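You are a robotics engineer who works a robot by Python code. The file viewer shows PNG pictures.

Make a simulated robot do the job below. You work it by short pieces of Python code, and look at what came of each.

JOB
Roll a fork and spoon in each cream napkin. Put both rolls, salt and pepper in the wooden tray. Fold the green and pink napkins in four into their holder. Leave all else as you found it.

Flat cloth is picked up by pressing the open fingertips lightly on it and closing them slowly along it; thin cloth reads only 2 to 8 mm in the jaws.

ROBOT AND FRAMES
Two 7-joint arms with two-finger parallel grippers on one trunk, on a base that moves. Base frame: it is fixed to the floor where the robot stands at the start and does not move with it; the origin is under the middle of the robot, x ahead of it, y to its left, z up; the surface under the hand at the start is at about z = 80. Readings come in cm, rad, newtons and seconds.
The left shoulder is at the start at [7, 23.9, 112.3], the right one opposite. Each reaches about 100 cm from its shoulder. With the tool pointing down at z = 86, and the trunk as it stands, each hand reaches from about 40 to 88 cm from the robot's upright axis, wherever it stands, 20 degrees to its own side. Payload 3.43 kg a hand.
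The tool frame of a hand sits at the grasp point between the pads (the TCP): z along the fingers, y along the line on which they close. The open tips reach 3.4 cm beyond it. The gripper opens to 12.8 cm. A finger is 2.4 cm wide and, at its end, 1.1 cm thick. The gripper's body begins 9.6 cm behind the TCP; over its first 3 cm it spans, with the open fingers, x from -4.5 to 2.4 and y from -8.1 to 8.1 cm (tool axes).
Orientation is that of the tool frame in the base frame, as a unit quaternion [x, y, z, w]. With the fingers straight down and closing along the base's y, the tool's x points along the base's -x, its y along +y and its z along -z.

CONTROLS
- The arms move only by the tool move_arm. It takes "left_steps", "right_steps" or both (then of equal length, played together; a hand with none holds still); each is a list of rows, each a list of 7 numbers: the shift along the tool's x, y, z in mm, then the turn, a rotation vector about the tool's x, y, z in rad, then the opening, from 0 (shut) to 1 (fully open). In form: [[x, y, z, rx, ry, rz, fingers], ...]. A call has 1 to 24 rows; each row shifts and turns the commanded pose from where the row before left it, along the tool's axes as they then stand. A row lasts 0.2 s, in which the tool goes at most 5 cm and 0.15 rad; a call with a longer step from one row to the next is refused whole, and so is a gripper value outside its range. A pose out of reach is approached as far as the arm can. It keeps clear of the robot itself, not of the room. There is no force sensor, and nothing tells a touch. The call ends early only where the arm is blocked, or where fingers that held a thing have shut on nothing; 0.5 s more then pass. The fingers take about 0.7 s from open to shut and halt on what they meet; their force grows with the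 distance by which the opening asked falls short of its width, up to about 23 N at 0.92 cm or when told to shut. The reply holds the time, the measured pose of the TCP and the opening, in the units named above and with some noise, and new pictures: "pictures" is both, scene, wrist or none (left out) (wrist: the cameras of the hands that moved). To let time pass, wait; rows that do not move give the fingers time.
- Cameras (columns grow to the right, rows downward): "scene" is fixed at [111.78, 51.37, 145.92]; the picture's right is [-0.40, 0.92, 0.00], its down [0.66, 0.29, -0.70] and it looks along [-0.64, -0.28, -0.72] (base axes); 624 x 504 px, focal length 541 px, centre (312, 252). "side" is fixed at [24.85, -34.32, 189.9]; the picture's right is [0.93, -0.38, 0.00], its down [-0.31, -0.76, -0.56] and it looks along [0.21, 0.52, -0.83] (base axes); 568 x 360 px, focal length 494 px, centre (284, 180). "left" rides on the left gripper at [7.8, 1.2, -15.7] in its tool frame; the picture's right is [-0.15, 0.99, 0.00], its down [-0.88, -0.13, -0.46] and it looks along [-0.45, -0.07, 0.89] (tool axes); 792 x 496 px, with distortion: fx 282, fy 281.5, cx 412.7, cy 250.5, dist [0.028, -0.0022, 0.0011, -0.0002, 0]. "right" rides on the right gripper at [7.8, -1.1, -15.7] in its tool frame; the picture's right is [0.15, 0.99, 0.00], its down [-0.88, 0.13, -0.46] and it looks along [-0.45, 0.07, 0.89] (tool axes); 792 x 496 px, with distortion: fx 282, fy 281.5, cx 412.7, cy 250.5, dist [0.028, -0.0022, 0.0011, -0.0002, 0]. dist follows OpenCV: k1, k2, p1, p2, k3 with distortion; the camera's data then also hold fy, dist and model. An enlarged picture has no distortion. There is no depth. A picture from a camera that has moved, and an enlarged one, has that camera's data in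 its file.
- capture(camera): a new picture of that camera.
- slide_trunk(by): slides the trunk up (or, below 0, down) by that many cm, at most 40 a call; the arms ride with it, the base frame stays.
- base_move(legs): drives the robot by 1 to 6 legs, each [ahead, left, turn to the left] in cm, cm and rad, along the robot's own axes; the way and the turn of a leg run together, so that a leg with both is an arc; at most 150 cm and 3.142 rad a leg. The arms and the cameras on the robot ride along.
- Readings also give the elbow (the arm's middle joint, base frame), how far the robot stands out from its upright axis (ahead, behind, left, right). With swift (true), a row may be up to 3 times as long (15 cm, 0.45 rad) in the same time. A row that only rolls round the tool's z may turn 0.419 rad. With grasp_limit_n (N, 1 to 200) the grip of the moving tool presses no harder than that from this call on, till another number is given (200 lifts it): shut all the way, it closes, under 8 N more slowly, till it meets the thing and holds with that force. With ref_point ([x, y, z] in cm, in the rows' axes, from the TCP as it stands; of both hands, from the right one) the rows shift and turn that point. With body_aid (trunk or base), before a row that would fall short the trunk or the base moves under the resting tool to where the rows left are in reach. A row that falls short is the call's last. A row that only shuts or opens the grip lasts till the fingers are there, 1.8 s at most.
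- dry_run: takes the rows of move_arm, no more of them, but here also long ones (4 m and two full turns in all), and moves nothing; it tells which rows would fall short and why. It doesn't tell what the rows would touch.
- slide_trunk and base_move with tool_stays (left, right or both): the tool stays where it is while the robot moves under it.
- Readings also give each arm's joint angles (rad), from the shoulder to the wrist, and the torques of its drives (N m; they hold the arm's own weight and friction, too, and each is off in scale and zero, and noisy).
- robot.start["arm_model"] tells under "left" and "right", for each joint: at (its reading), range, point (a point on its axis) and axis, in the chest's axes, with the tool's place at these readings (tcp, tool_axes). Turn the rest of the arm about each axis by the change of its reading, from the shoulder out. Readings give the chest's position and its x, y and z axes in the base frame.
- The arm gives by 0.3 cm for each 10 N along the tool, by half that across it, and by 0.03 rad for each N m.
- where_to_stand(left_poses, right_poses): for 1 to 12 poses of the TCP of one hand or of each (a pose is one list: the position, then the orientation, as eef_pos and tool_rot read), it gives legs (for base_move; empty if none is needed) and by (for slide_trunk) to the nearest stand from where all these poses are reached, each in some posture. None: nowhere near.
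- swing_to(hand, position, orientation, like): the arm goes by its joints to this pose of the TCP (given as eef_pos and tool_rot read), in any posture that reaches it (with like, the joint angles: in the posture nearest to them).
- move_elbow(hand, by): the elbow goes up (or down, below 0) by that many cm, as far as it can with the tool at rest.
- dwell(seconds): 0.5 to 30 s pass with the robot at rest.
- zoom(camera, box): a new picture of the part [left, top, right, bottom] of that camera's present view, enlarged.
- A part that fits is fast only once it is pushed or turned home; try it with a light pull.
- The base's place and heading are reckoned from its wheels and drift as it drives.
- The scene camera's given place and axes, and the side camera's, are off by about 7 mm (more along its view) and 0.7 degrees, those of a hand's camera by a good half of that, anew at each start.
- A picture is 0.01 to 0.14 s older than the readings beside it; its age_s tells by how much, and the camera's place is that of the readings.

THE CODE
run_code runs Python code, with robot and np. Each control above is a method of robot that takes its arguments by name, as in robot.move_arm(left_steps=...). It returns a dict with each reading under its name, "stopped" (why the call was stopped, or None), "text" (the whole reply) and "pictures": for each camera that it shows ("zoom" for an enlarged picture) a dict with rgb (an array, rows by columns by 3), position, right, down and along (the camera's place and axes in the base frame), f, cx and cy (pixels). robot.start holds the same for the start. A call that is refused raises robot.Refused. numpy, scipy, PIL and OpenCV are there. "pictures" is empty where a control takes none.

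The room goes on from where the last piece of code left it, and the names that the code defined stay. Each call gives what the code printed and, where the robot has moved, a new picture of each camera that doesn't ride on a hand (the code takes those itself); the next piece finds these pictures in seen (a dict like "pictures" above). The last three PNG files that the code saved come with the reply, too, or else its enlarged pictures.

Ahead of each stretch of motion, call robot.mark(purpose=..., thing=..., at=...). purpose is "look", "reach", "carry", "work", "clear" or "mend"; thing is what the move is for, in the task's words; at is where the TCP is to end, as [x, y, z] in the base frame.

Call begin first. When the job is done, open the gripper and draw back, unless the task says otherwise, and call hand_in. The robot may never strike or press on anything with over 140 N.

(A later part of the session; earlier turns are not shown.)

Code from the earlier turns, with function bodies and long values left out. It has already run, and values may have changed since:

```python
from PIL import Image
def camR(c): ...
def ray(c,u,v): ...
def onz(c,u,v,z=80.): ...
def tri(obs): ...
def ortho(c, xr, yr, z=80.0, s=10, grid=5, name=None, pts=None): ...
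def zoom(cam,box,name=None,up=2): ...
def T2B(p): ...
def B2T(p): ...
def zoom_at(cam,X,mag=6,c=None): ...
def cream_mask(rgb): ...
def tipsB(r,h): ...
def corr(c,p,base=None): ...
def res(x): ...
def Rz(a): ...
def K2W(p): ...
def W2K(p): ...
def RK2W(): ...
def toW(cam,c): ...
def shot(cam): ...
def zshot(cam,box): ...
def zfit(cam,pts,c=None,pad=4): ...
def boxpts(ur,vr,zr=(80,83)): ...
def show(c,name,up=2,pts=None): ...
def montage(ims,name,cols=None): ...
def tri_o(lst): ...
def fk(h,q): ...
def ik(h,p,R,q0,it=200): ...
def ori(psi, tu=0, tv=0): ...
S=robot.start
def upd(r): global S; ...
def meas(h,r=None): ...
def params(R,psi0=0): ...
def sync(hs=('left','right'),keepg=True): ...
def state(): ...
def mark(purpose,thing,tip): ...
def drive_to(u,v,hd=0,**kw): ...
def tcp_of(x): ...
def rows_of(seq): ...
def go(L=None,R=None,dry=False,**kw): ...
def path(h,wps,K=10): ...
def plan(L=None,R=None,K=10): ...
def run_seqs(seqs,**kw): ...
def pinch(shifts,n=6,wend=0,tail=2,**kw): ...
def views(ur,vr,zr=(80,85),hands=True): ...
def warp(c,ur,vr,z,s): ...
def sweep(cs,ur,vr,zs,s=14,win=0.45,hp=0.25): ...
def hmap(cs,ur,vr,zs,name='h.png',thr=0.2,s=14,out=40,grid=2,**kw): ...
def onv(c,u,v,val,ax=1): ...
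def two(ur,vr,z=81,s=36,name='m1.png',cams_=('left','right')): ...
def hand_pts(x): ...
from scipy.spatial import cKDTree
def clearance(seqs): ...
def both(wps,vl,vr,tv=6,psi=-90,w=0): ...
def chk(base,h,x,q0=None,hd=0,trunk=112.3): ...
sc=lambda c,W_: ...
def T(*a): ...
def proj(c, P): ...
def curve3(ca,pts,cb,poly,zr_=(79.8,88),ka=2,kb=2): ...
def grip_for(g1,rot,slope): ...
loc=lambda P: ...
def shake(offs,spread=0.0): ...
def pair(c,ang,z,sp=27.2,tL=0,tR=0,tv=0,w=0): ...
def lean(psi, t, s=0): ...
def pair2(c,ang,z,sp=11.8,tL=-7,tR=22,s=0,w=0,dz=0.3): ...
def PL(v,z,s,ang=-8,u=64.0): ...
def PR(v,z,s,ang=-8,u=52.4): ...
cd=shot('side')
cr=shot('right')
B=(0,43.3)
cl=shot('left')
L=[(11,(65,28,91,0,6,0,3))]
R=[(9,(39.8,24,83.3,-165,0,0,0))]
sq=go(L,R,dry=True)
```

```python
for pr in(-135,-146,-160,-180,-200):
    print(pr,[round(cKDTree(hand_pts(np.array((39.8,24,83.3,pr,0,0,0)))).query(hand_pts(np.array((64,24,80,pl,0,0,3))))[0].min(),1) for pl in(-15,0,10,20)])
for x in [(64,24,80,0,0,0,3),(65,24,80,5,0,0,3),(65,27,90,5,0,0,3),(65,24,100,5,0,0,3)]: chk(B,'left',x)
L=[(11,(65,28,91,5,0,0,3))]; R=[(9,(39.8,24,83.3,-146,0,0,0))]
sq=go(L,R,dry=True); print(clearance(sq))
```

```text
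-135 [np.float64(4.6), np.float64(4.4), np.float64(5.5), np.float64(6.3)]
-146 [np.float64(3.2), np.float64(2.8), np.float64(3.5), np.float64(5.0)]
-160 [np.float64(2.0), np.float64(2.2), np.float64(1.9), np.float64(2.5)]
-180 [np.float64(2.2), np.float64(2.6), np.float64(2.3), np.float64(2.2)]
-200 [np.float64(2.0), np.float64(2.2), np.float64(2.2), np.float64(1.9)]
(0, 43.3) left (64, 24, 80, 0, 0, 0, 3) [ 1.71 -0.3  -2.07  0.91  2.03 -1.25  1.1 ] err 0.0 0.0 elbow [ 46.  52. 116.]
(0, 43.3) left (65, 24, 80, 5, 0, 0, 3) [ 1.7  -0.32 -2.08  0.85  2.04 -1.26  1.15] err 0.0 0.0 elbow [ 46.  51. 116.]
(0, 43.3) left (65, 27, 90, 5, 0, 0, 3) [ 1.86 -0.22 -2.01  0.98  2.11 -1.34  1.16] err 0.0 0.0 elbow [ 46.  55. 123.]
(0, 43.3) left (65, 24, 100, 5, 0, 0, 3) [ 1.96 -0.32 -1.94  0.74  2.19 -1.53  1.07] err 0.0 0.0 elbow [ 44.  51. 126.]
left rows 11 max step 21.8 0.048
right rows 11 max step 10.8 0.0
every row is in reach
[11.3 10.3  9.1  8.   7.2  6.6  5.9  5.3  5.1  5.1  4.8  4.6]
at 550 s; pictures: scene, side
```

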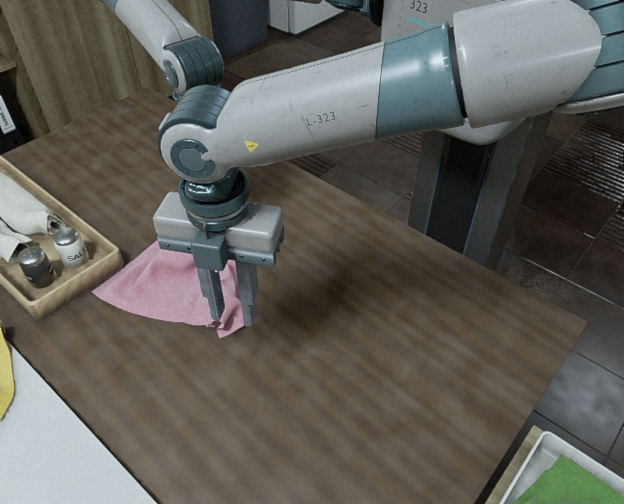

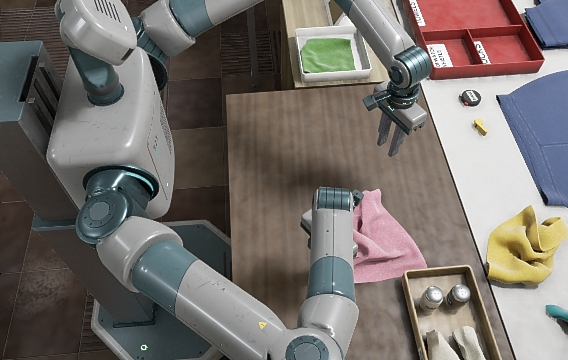

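```python
mark('reach','pink napkin corner',(65,24,80))
L=[(11,(65,28,91,5,0,0,3))]; R=[(9,(39.8,23.5,83.3,-146,0,0,0))]
go(L,R)
cl=shot('left'); show(cl,'l.png',2)
z1=zfit('scene',boxpts((35,75),(10,55),(80,86)))
a=ortho(cl,(35,77),(10,52),80.2,14,5); b=ortho(z1,(35,77),(10,52),80.2,14,5)
I=Image.new('RGB',(a.width*2,a.height)); I.paste(a,(0,0)); I.paste(b,(a.width,0)); I.save('o.png')
```

```text
left tip [64.99 28.24 90.96] ori [ 5.2  0.1 -0.1] w 3.06 | err [-0.01  0.24 -0.04] q [ 1.9  -0.18 -2.    1.06  2.1  -1.33  1.19]
right tip [39.76 23.72 83.16] ori [-1.461e+02  1.000e-01  2.000e-01] w 0.18 | err [-0.04  0.22 -0.14] q [ 1.81  0.79 -1.93  2.48 -1.62  1.32  1.07]
base [-0.  43.3] 0.08 t 553.1
at 553 s; pictures: scene, side, l.png, o.png
```

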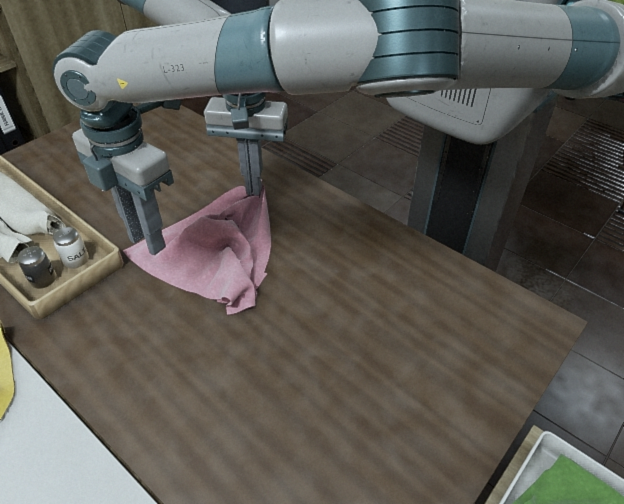

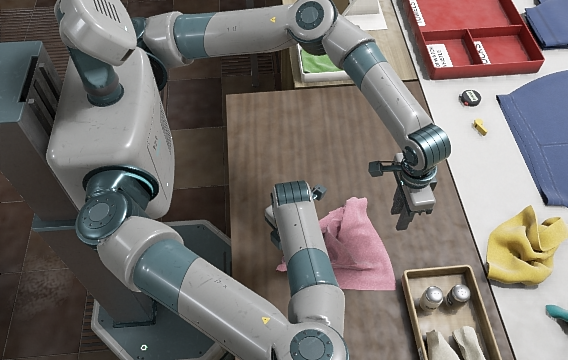

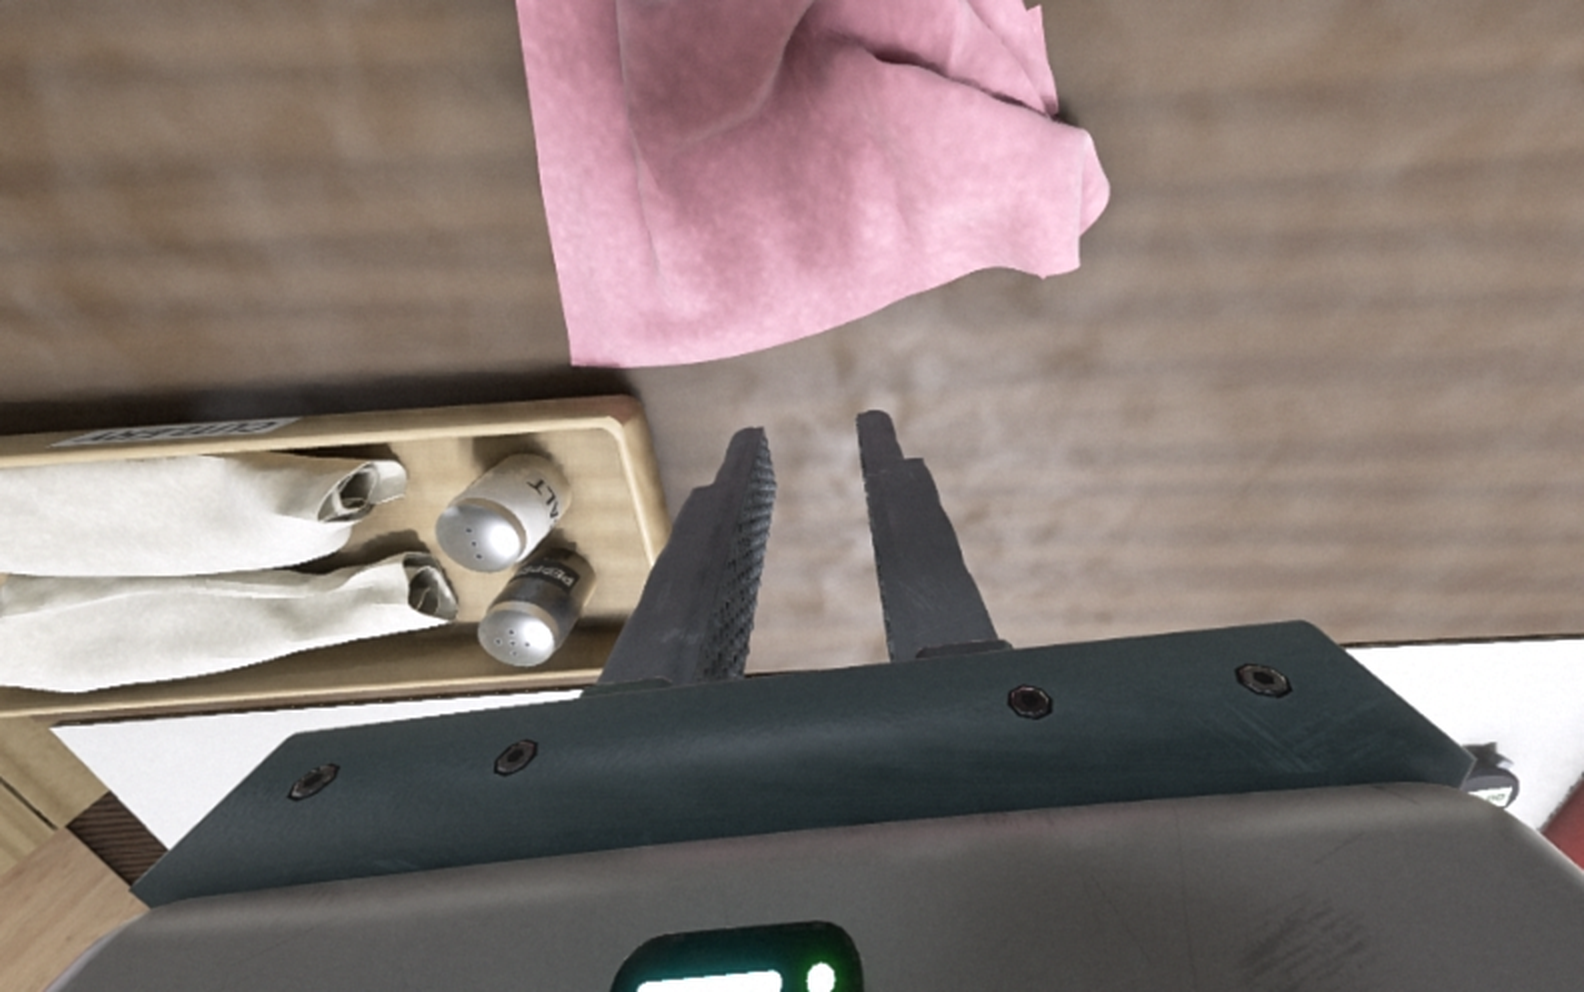

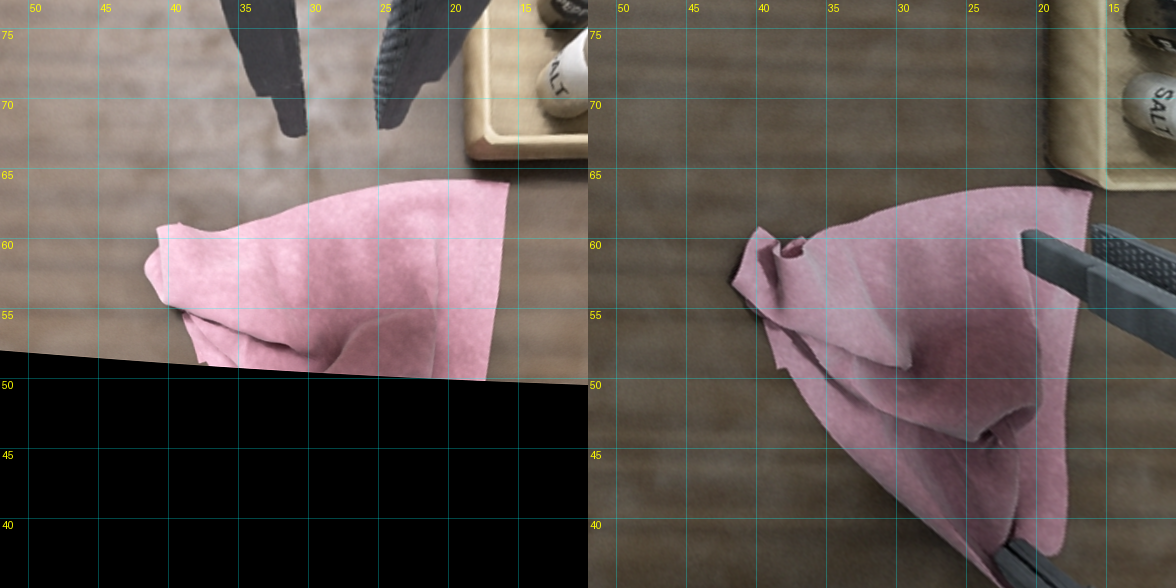

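```python
za=zfit('scene',boxpts((32,48),(14,32),(80,87))); zb=zfit('side',boxpts((30,48),(12,32),(80,87)))
show(za,'a.png',2); show(zb,'b.png',2)
cr=shot('right'); show(cr,'r.png',2)
```

```text
at 553 s; pictures: a.png, b.png, r.png
```

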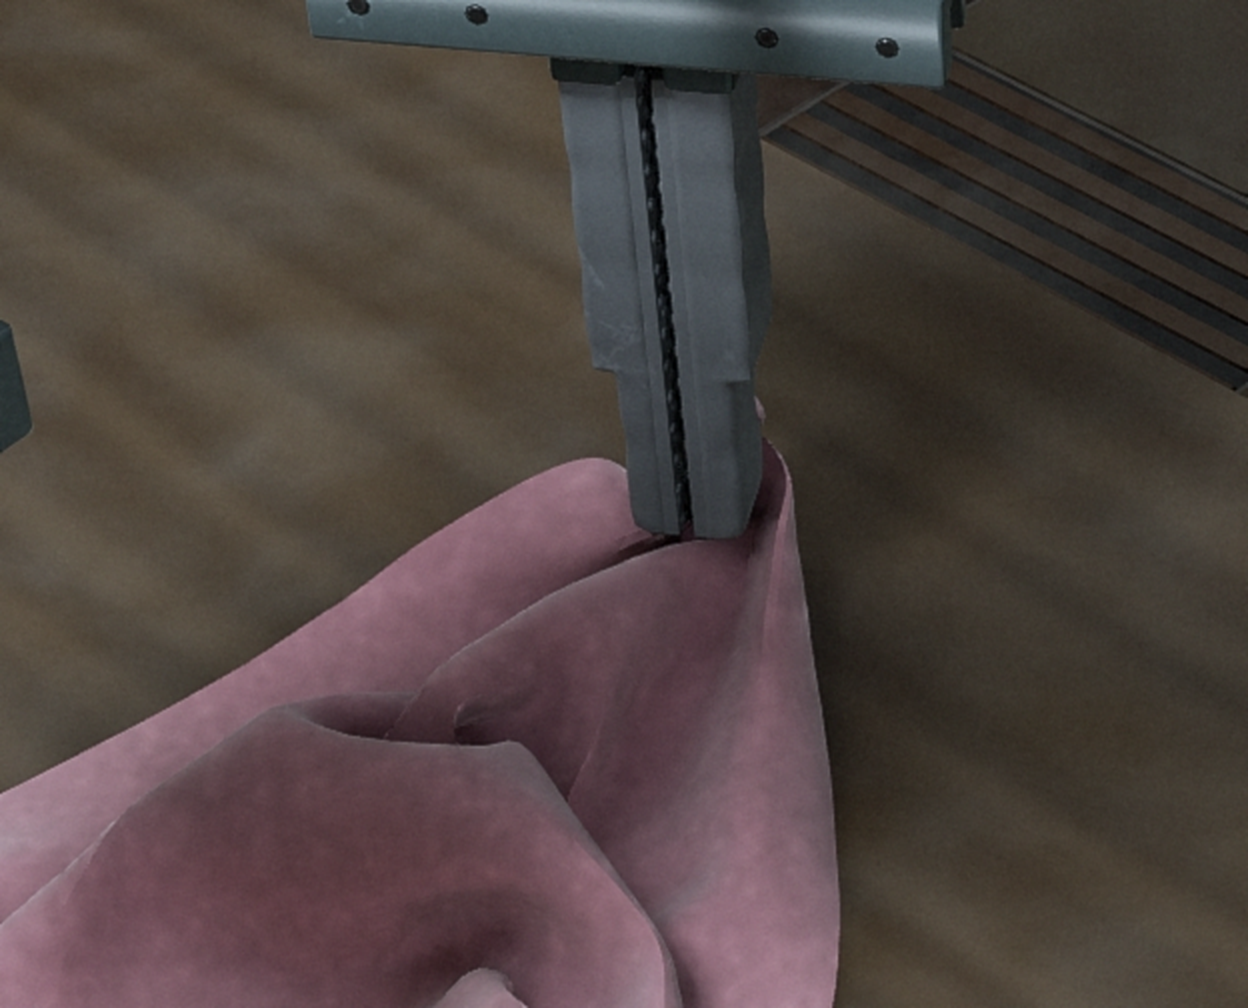

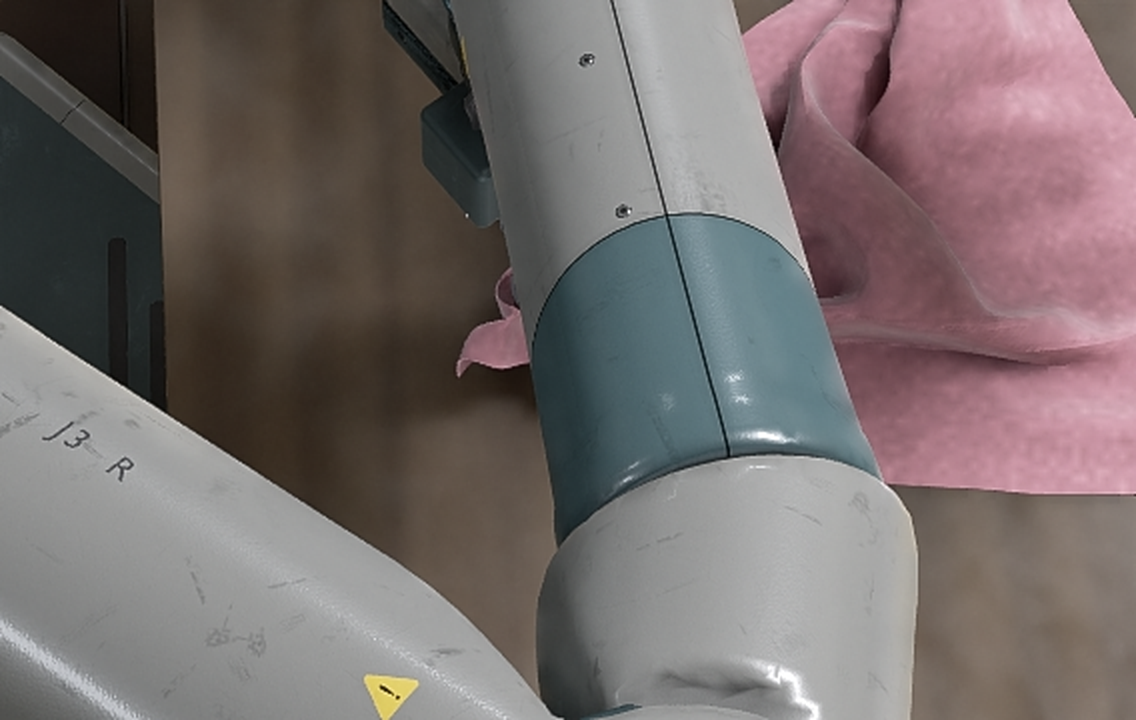

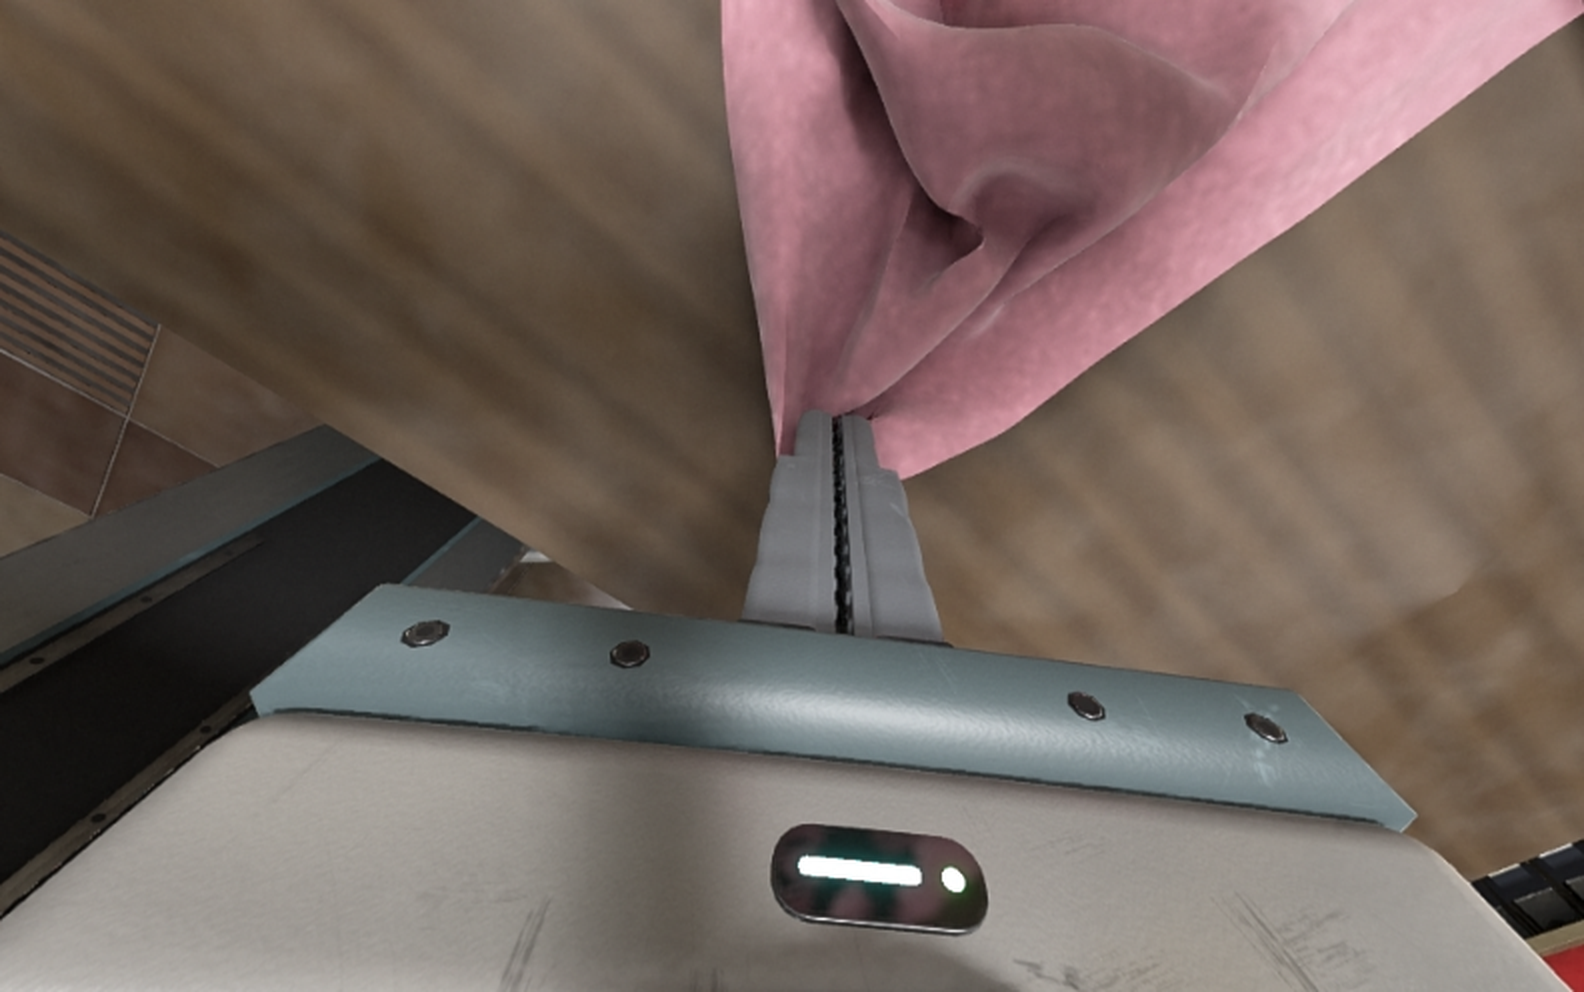

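```python
print(onz(zb,230,188,82).round(1),onz(zb,230,188,84).round(1))
for p in [(572,365),(560,300),(545,200),(520,0),(650,366),(720,358)]: print(p,onz(cl,p[0]/2,p[1]/2,80.15).round(2))
chk(B,'left',(61.8,18.8,80,-4,0,0,3))
L=[(5,(61.9,18.8,84,-4,0,0,3)),(3,(61.9,18.8,81.3,-4,0,0,3))]
sq=go(L,None,dry=True); print(clearance(sq))
```

```text
[35.7 22.  82. ] [35.7 21.2 84. ]
(572, 365) [63.94 15.64 80.15]
(560, 300) [60.8  15.91 80.15]
(545, 200) [56.57 16.44 80.15]
(520, 0) [49.81 17.51 80.15]
(650, 366) [64.2  19.59 80.15]
(720, 358) [63.99 23.24 80.15]
(0, 43.3) left (61.8, 18.8, 80, -4, 0, 0, 3) [ 1.6  -0.38 -1.85  0.78  1.8  -1.38  1.08] err 0.69 0.01 elbow [ 45.  48. 113.]
left rows 8 max step 34.5 0.049
every row is in reach
[4.7 2.9 2.5 3.3 4.  4.3 4.3 4.3 4.3]
at 553 s; pictures: scene, side
```

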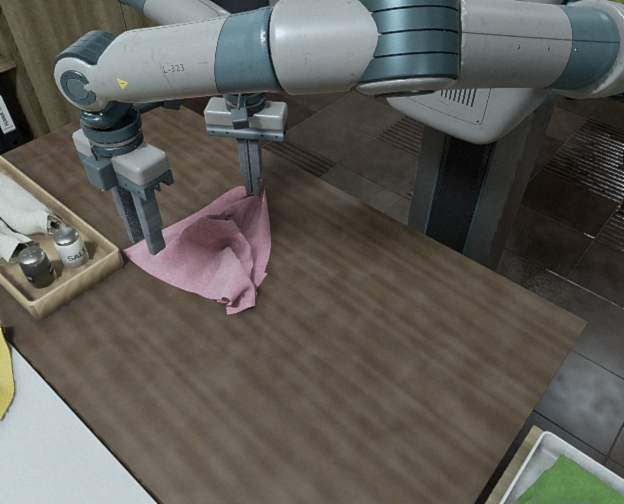

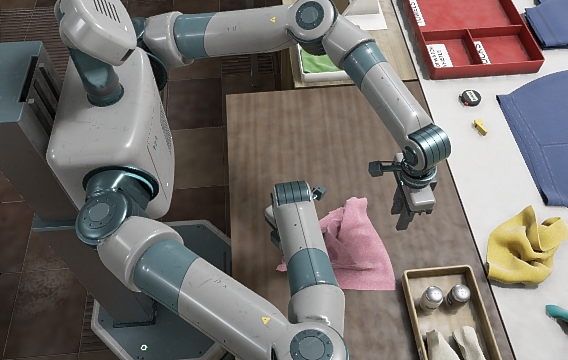

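```python
L=[(3,(62.8,20.8,88,-2,0,0,3)),(3,(61.9,18.8,84,-4,0,0,3)),(3,(61.9,18.8,80.0,-4,0,0,3))]
sq=go(L,None,dry=True); print(clearance(sq))
print(min(cKDTree(np.array([(69.7+2.2*np.cos(a),12.7+2.2*np.sin(a),z) for a in np.linspace(0,6.3,12) for z in(84,88,91.3)])).query(hand_pts(x))[0].min() for x in sq['left']))
L=[(3,(62.8,20.8,88,-2,0,0,3)),(3,(61.9,18.8,84,-4,0,0,3)),(2,(61.9,18.8,81.3,-4,0,0,3))]
mark('reach','pink napkin corner',(61.9,18.8,80))
go(L,None)
cl=shot('left'); show(cl,'l.png',2)
za=zfit('scene',boxpts((56,68),(12,26),(80,85))); show(za,'a.png',1.5)
```

```text
left rows 9 max step 33.4 0.052
every row is in reach
[4.7 3.3 2.8 3.3 3.9 4.2 4.3 4.3 4.3 4.2]
3.092274869867418
left tip [61.9  18.99 81.29] ori [-4.1 -0.1 -0.1] w 3.06 | err [ 0.    0.19 -0.01] q [ 1.7  -0.39 -1.98  0.84  1.98 -1.31  1.08]
right tip [39.77 23.73 83.16] ori [-1.461e+02  1.000e-01  2.000e-01] w 0.18 | err [-0.03  0.23 -0.14] q [ 1.81  0.79 -1.93  2.48 -1.62  1.32  1.07]
base [-0.  43.3] 0.08 t 555.3
at 555 s; pictures: scene, side, l.png, a.png
```

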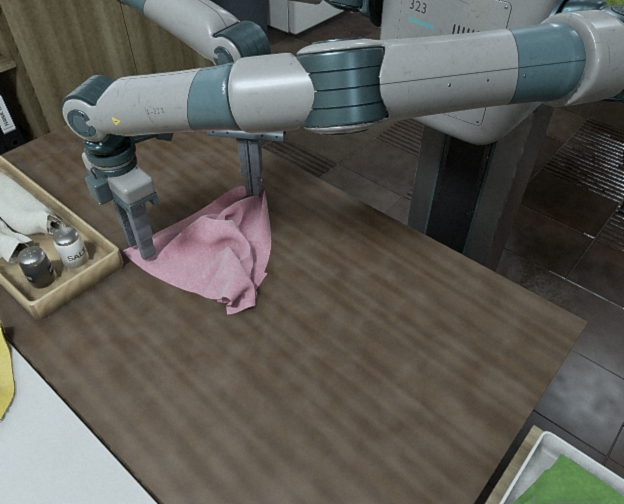

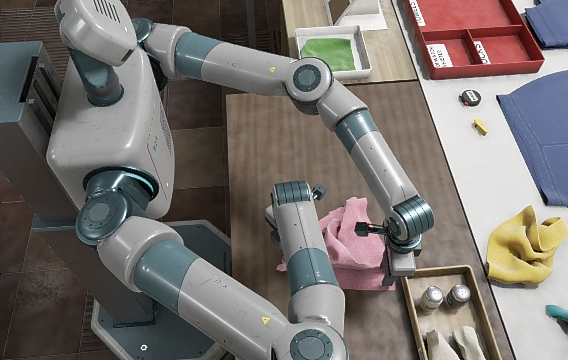

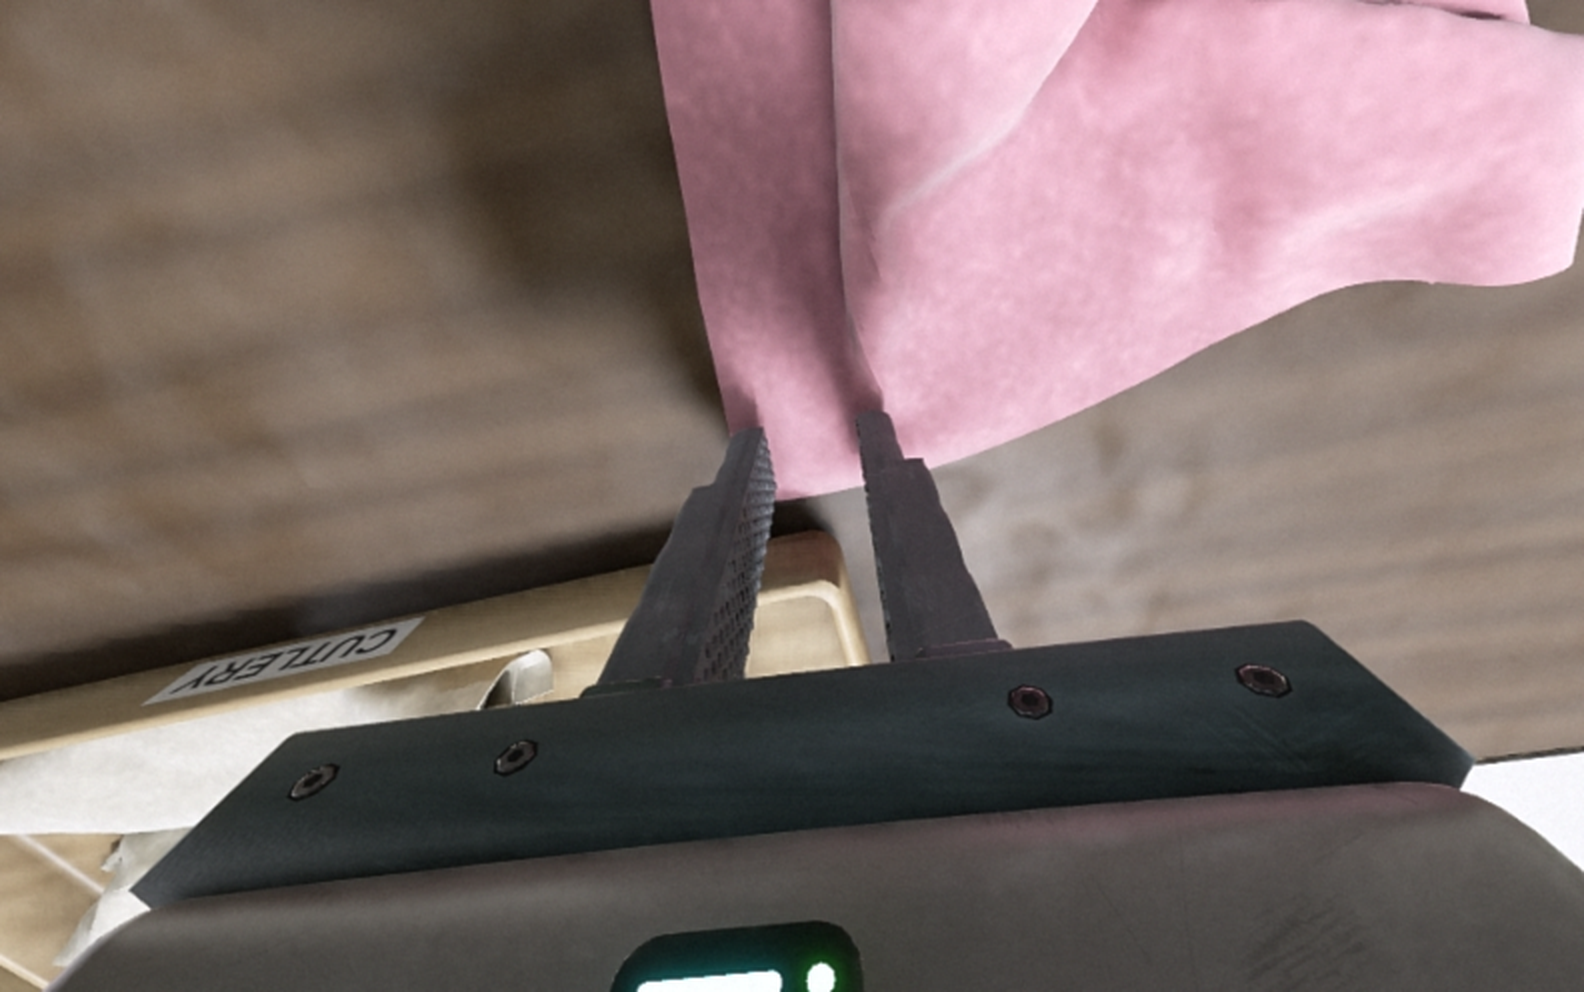

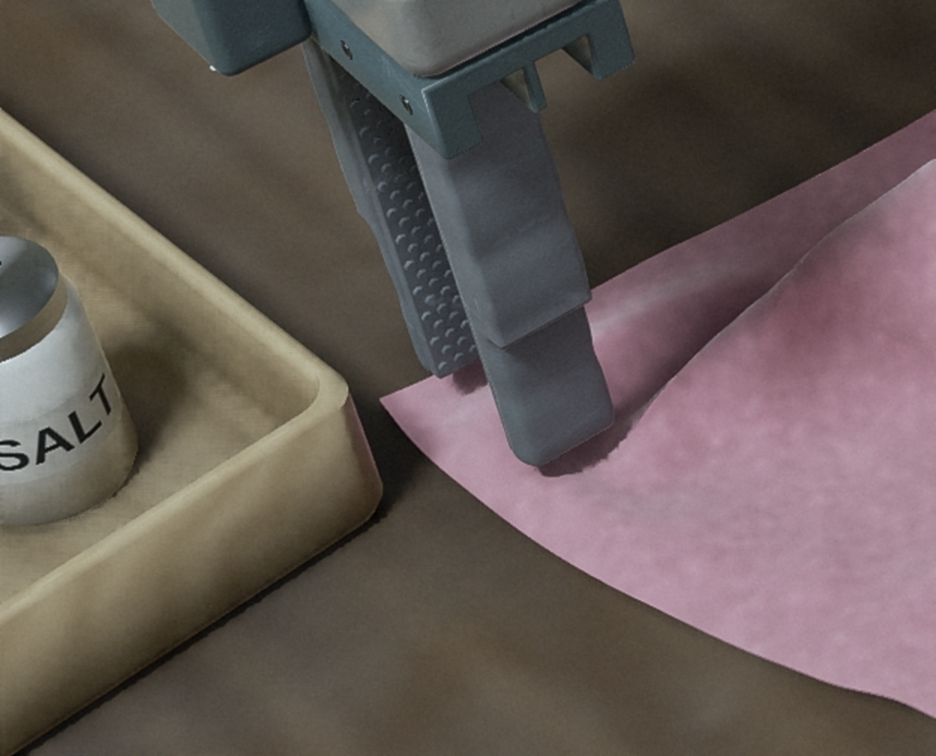

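```python
go([(2,(61.9,19.0,80.0,-4,0,0,3))],None)
pinch({'left':np.array([0.1,1.5])},n=6,grasp_limit_n=15)
cl=shot('left'); show(cl,'l.png',2)
za=zfit('scene',boxpts((56,68),(12,26),(80,85))); show(za,'a.png',1.5)
```

```text
left tip [61.96 19.11 80.17] ori [-4.1 -0.1 -0.1] w 3.06 | err [0.06 0.11 0.17] q [ 1.68 -0.39 -1.99  0.84  1.96 -1.3   1.08]
right tip [39.75 23.74 83.17] ori [-1.461e+02  1.000e-01  2.000e-01] w 0.18 | err [-0.05  0.24 -0.13] q [ 1.81  0.79 -1.93  2.48 -1.62  1.32  1.07]
base [-0.  43.3] 0.08 t 556.0
left tip [62.09 20.67 80.16] ori [-4.2 -0.2 -0. ] w 0.2 | err [0.09 0.17 0.16] q [ 1.69 -0.35 -1.98  0.9   1.95 -1.29  1.1 ]
right tip [39.75 23.72 83.17] ori [-1.461e+02  1.000e-01  2.000e-01] w 0.18 | err [-0.05  0.22 -0.13] q [ 1.81  0.79 -1.93  2.47 -1.62  1.32  1.07]
base [-0.  43.3] 0.08 t 558.4
at 558 s; pictures: scene, side, l.png, a.png
```

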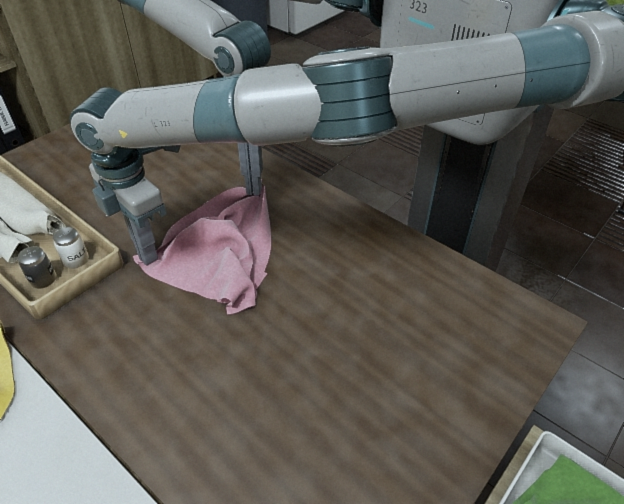

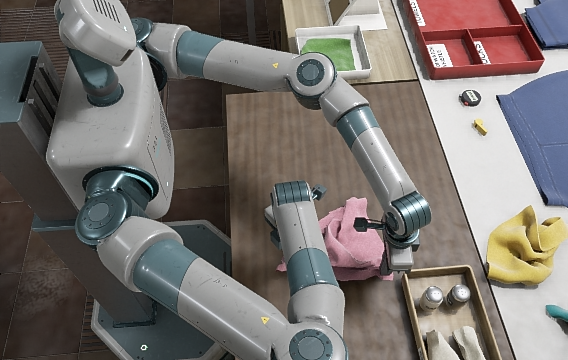

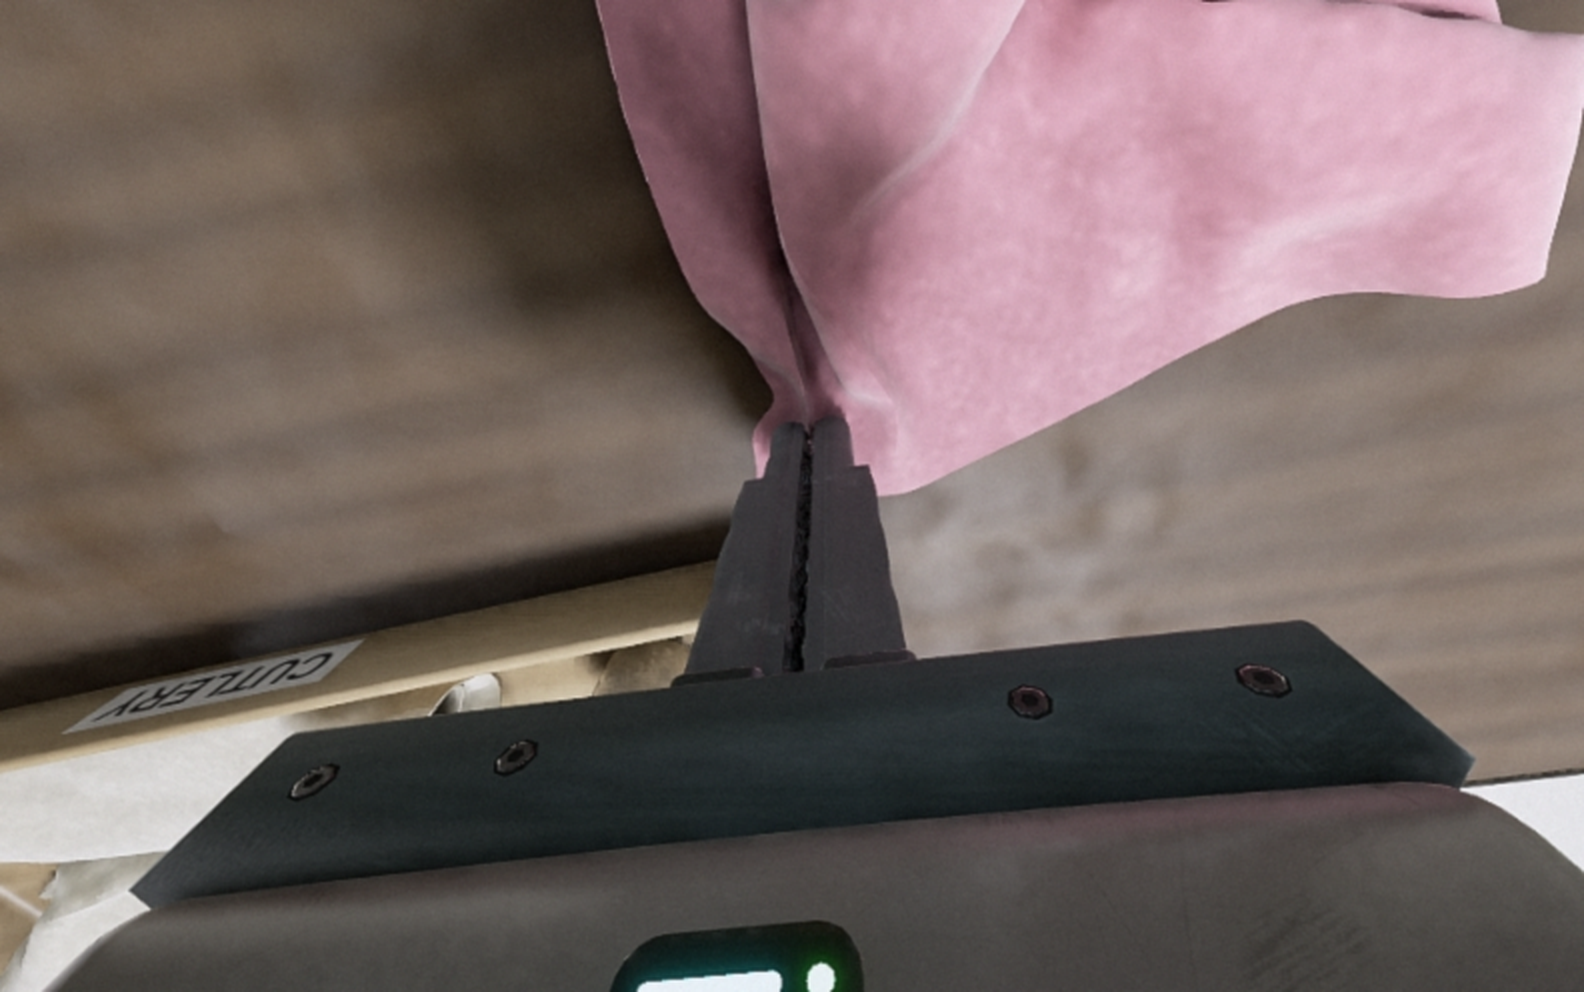

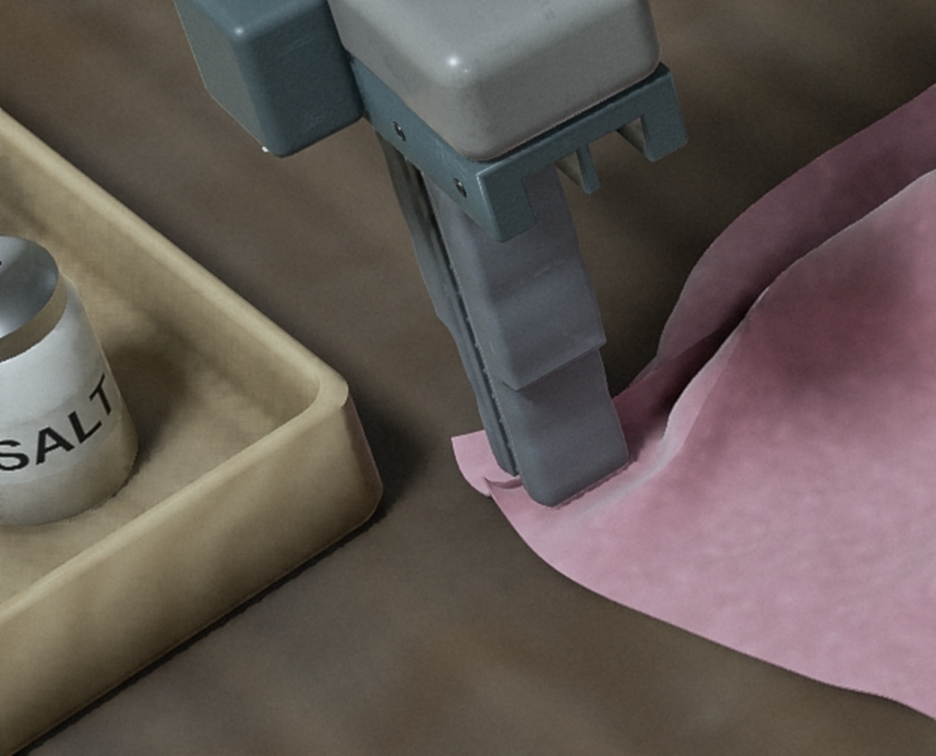

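```python
def pairF(c,ang,z,sp=23.2,t=-7,s=0,w=0,dpl=0,dpr=0,tR=None,dzR=0):
    e=np.array([np.cos(np.radians(ang)),np.sin(np.radians(ang))]); l=np.array(c)+e*sp/2; r=np.array(c)-e*sp/2
    return (l[0],l[1],z)+lean(ang+dpl,t,-s)+(w,),(r[0],r[1],z+dzR)+lean(ang-180+dpr,t if tR is None else tR,s)+(w,)
wp=[(4,pairF((52,25),0,88,22.8,t=0,dpr=34,dzR=0.5)),(5,pairF((55,35),25,98,23,t=-5,dpr=20,tR=-3)),(6,pairF((60,47),60,107,23,t=-7,dpr=5)),(6,pairF((64,56),90,112,23,t=-7))]
for n,p in wp: print(np.round(p,1))
L=[(n,p[0]) for n,p in wp]; R=[(n,p[1]) for n,p in wp]
sq=go(L,R,dry=True); print(clearance(sq))
print(np.round([np.linalg.norm(a[:3]-b[:3]) for a,b in zip(sq['left'],sq['right'])],1))
q={h:S[h+'_joint angles'] for h in sq}
for i in range(0,len(sq['left']),4):
    for h in sq: q[h]=chk(B,h,np.round(sq[h][i],0),q[h])
```

```text
[[  63.4   25.    88.     0.     0.     0.     0. ]
 [  40.6   25.    88.5 -146.     0.     0.     0. ]]
[[  65.4   39.9   98.    25.1   -4.5   -2.1    0. ]
 [  44.6   30.1   98.  -135.     2.1    2.1    0. ]]
[[  65.8   57.   107.    60.2   -3.5   -6.1    0. ]
 [  54.2   37.   107.  -114.8    3.     6.3    0. ]]
[[ 64.   67.5 112.   90.   -0.   -7.    0. ]
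 [ 64.   44.5 112.  -90.   -0.    7.    0. ]]
left rows 21 max step 39.9 0.109
right rows 21 max step 25.8 0.079
every row is in reach
[3.  2.9 2.4 2.  1.6 1.5 1.9 2.6 3.2 3.6 3.7 4.  4.4 4.9 5.5 5.8 6.  6.1
 6.1 6.1 6.1 6. ]
[22.6 22.7 22.8 22.8 22.8 22.8 22.9 22.9 23.  23.  22.9 22.8 22.7 22.8
 22.9 23.  23.  23.1 23.1 23.1 23.1 23. ]
(0, 43.3) left [62. 20. 80. -4.  0.  0.  0.] [ 1.66 -0.38 -1.99  0.84  1.95 -1.3   1.07] err 0.0 0.0 elbow [ 45.  49. 115.]
(0, 43.3) right [  40.   24.   83. -146.    0.    0.    0.] [ 1.8   0.78 -1.94  2.44 -1.62  1.32  1.05] err 0.0 0.0 elbow [ 39.  -9. 119.]
(0, 43.3) left [63. 25. 88.  0. -0. -0.  0.] [ 1.81 -0.23 -1.94  1.02  2.   -1.35  1.16] err 0.0 0.0 elbow [ 47.  54. 121.]
(0, 43.3) right [  41.   25.   88. -146.    0.    0.    0.] [ 1.89  0.76 -1.87  2.41 -1.46  1.35  1.01] err 0.0 0.0 elbow [ 38.  -8. 122.]
(0, 43.3) left [65. 37. 96. 19. -4. -2.  0.] [ 1.93  0.03 -1.92  1.17  2.11 -1.43  1.36] err 0.0 0.0 elbow [ 47.  65. 126.]
(0, 43.3) right [  44.   29.   96. -138.    2.    2.    0.] [ 2.01  0.68 -1.76  2.28 -1.28  1.39  0.82] err 0.0 0.0 elbow [ 39.  -5. 127.]
(0, 43.3) left [ 66.  49. 103.  43.  -4.  -4.   0.] [ 2.05  0.27 -1.96  1.28  2.19 -1.48  1.64] err 0.0 0.0 elbow [ 44.  75. 131.]
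(0, 43.3) right [  49.   34.  103. -126.    3.    4.    0.] [ 2.05  0.56 -1.67  2.04 -1.18  1.46  0.51] err 0.0 0.0 elbow [ 40.  -1. 130.]
(0, 43.3) left [ 66.  59. 108.  65.  -3.  -6.   0.] [ 2.16  0.44 -2.02  1.32  2.24 -1.52  1.88] err 0.0 0.0 elbow [ 41.  83. 134.]
(0, 43.3) right [  56.   38.  108. -111.    3.    7.    0.] [ 2.03  0.45 -1.6   1.73 -1.15  1.54  0.1 ] err 0.0 0.0 elbow [ 42.   3. 130.]
(0, 43.3) left [ 64.  66. 111.  85.  -1.  -7.   0.] [ 2.27  0.58 -2.09  1.4   2.26 -1.53  2.15] err 0.0 0.0 elbow [ 36.  88. 135.]
(0, 43.3) right [ 62.  43. 111. -94.   1.   7.   0.] [ 1.99  0.26 -1.56  1.37 -1.15  1.65 -0.35] err 0.0 0.0 elbow [ 45.  11. 130.]
at 558 s; pictures: scene, side
```

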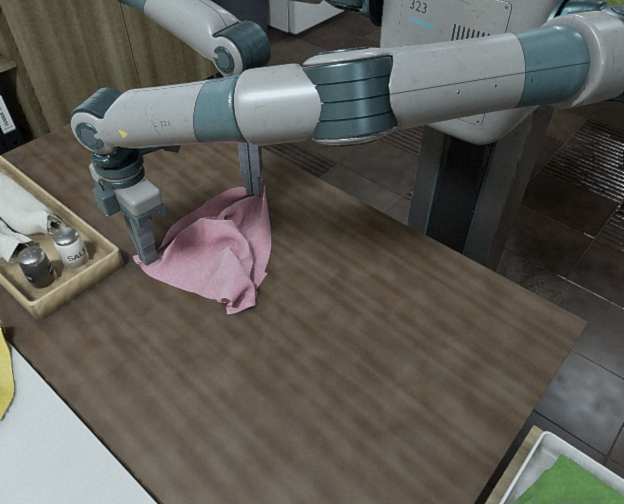

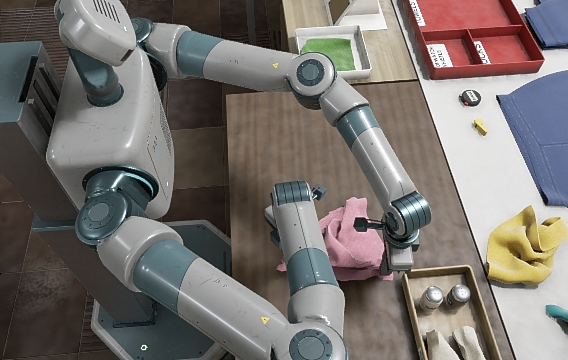

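```python
wp=[(4,pairF((52,26),3,88,22.8,t=-6,tR=0,dpr=36,dzR=0.5)),(5,pairF((55,35),25,98,23,t=-7,dpr=22,tR=-5)),(6,pairF((60,47),60,107,23,t=-7,dpr=5)),(6,pairF((64,56),90,112,23,t=-7))]
L=[(n,p[0]) for n,p in wp]; R=[(n,p[1]) for n,p in wp]
sq=go(L,R,dry=True); c=clearance(sq); print(c)
if c.min()>2.5:
    mark('work','pink napkin',(64,56,112))
    go(L,R)
    za=zfit('scene',boxpts((58,70),(38,74),(80,116))); show(za,'a.png',1.7)
    zb=zfit('side',boxpts((58,70),(38,74),(80,116))); show(zb,'b.png',1.7)
```

```text
left rows 21 max step 35.6 0.108
right rows 21 max step 26.0 0.082
every row is in reach
[3.  3.1 3.4 3.5 3.6 3.8 4.1 4.4 4.8 4.9 4.9 4.9 5.  5.3 5.6 5.8 5.9 6.
 6.1 6.1 6.1 6. ]
left tip [ 63.98  67.78 111.95] ori [90.1 -0.1 -7. ] w 0.19 | err [-0.02  0.28 -0.05] q [ 2.33  0.6  -2.13  1.43  2.27 -1.52  2.22]
right tip [ 63.93  44.78 111.89] ori [-90.    0.2   6.8] w 0.18 | err [-0.07  0.28 -0.11] q [ 1.99  0.21 -1.53  1.26 -1.16  1.7  -0.45]
base [-0.  43.3] 0.08 t 564.1
at 565 s; pictures: scene, side, a.png, b.png
```

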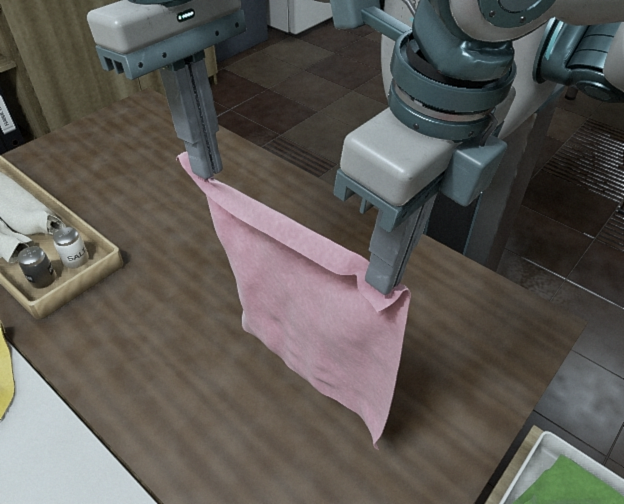

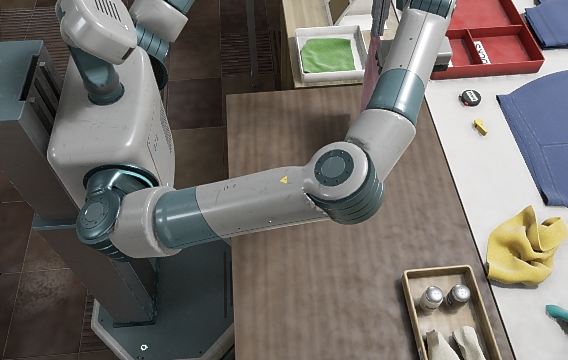

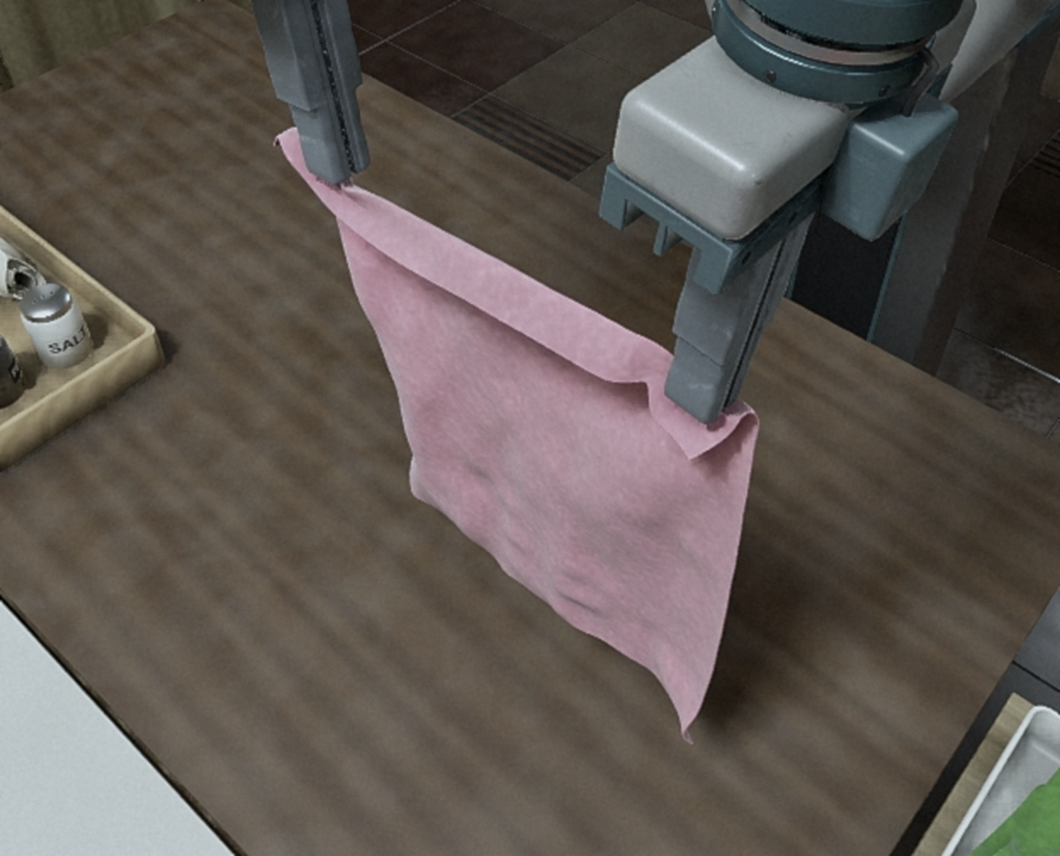

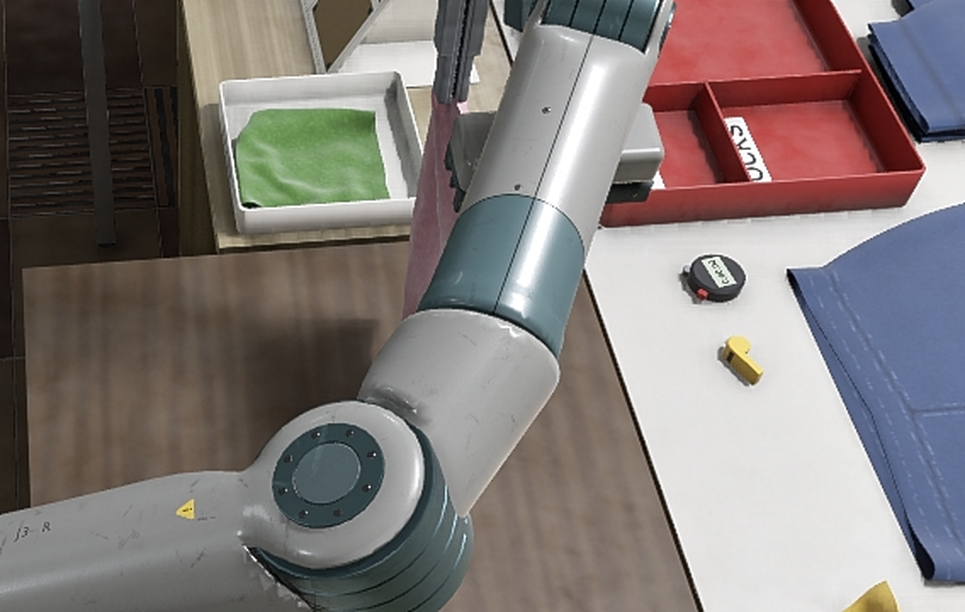

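```python
def onu(c,x,y,u):
    d=ray(c,x,y); o=np.asarray(c['position']); return o+d*(u-o[0])/d[0]
for nm,p,u in [('P4',(690,742),63.5),('b',(650,672),63.5),('b',(560,612),63.5),('b',(490,552),63.5),('P3',(412,495),63.5),('P3',(412,458),63.5),('side',(385,350),63.5),('side',(345,240),63.5),('P2',(274,143),65),('P1',(692,457),66),('hem',(500,315),66),('hem',(620,382),66),('hem',(380,245),66),('top',(520,268),63.7),('sideL',(757,420),63.3),('sideL',(725,630),63.5)]:
    print(nm,onu(za,p[0]/1.7,p[1]/1.7,u).round(1))
cl=shot('left'); cr=shot('right'); show(cl,'l.png',1.5); show(cr,'r.png',1.5)
```

```text
P4 [63.5 70.3 81.8]
b [63.5 66.9 86.2]
b [63.5 59.9 85.1]
b [63.5 54.  85.8]
P3 [63.5 46.7 85.4]
P3 [63.5 47.3 89.9]
side [63.5 46.1 99.2]
side [ 63.5  44.1 106.6]
P2 [ 65.   41.5 112.7]
P1 [ 66.   69.  110.8]
hem [ 66.   58.3 112. ]
hem [ 66.   65.1 112.5]
hem [ 66.   50.4 111.5]
top [ 63.7  57.4 112.7]
sideL [ 63.3  70.3 111.7]
sideL [63.5 71.  95.8]
at 565 s; pictures: l.png, r.png
```

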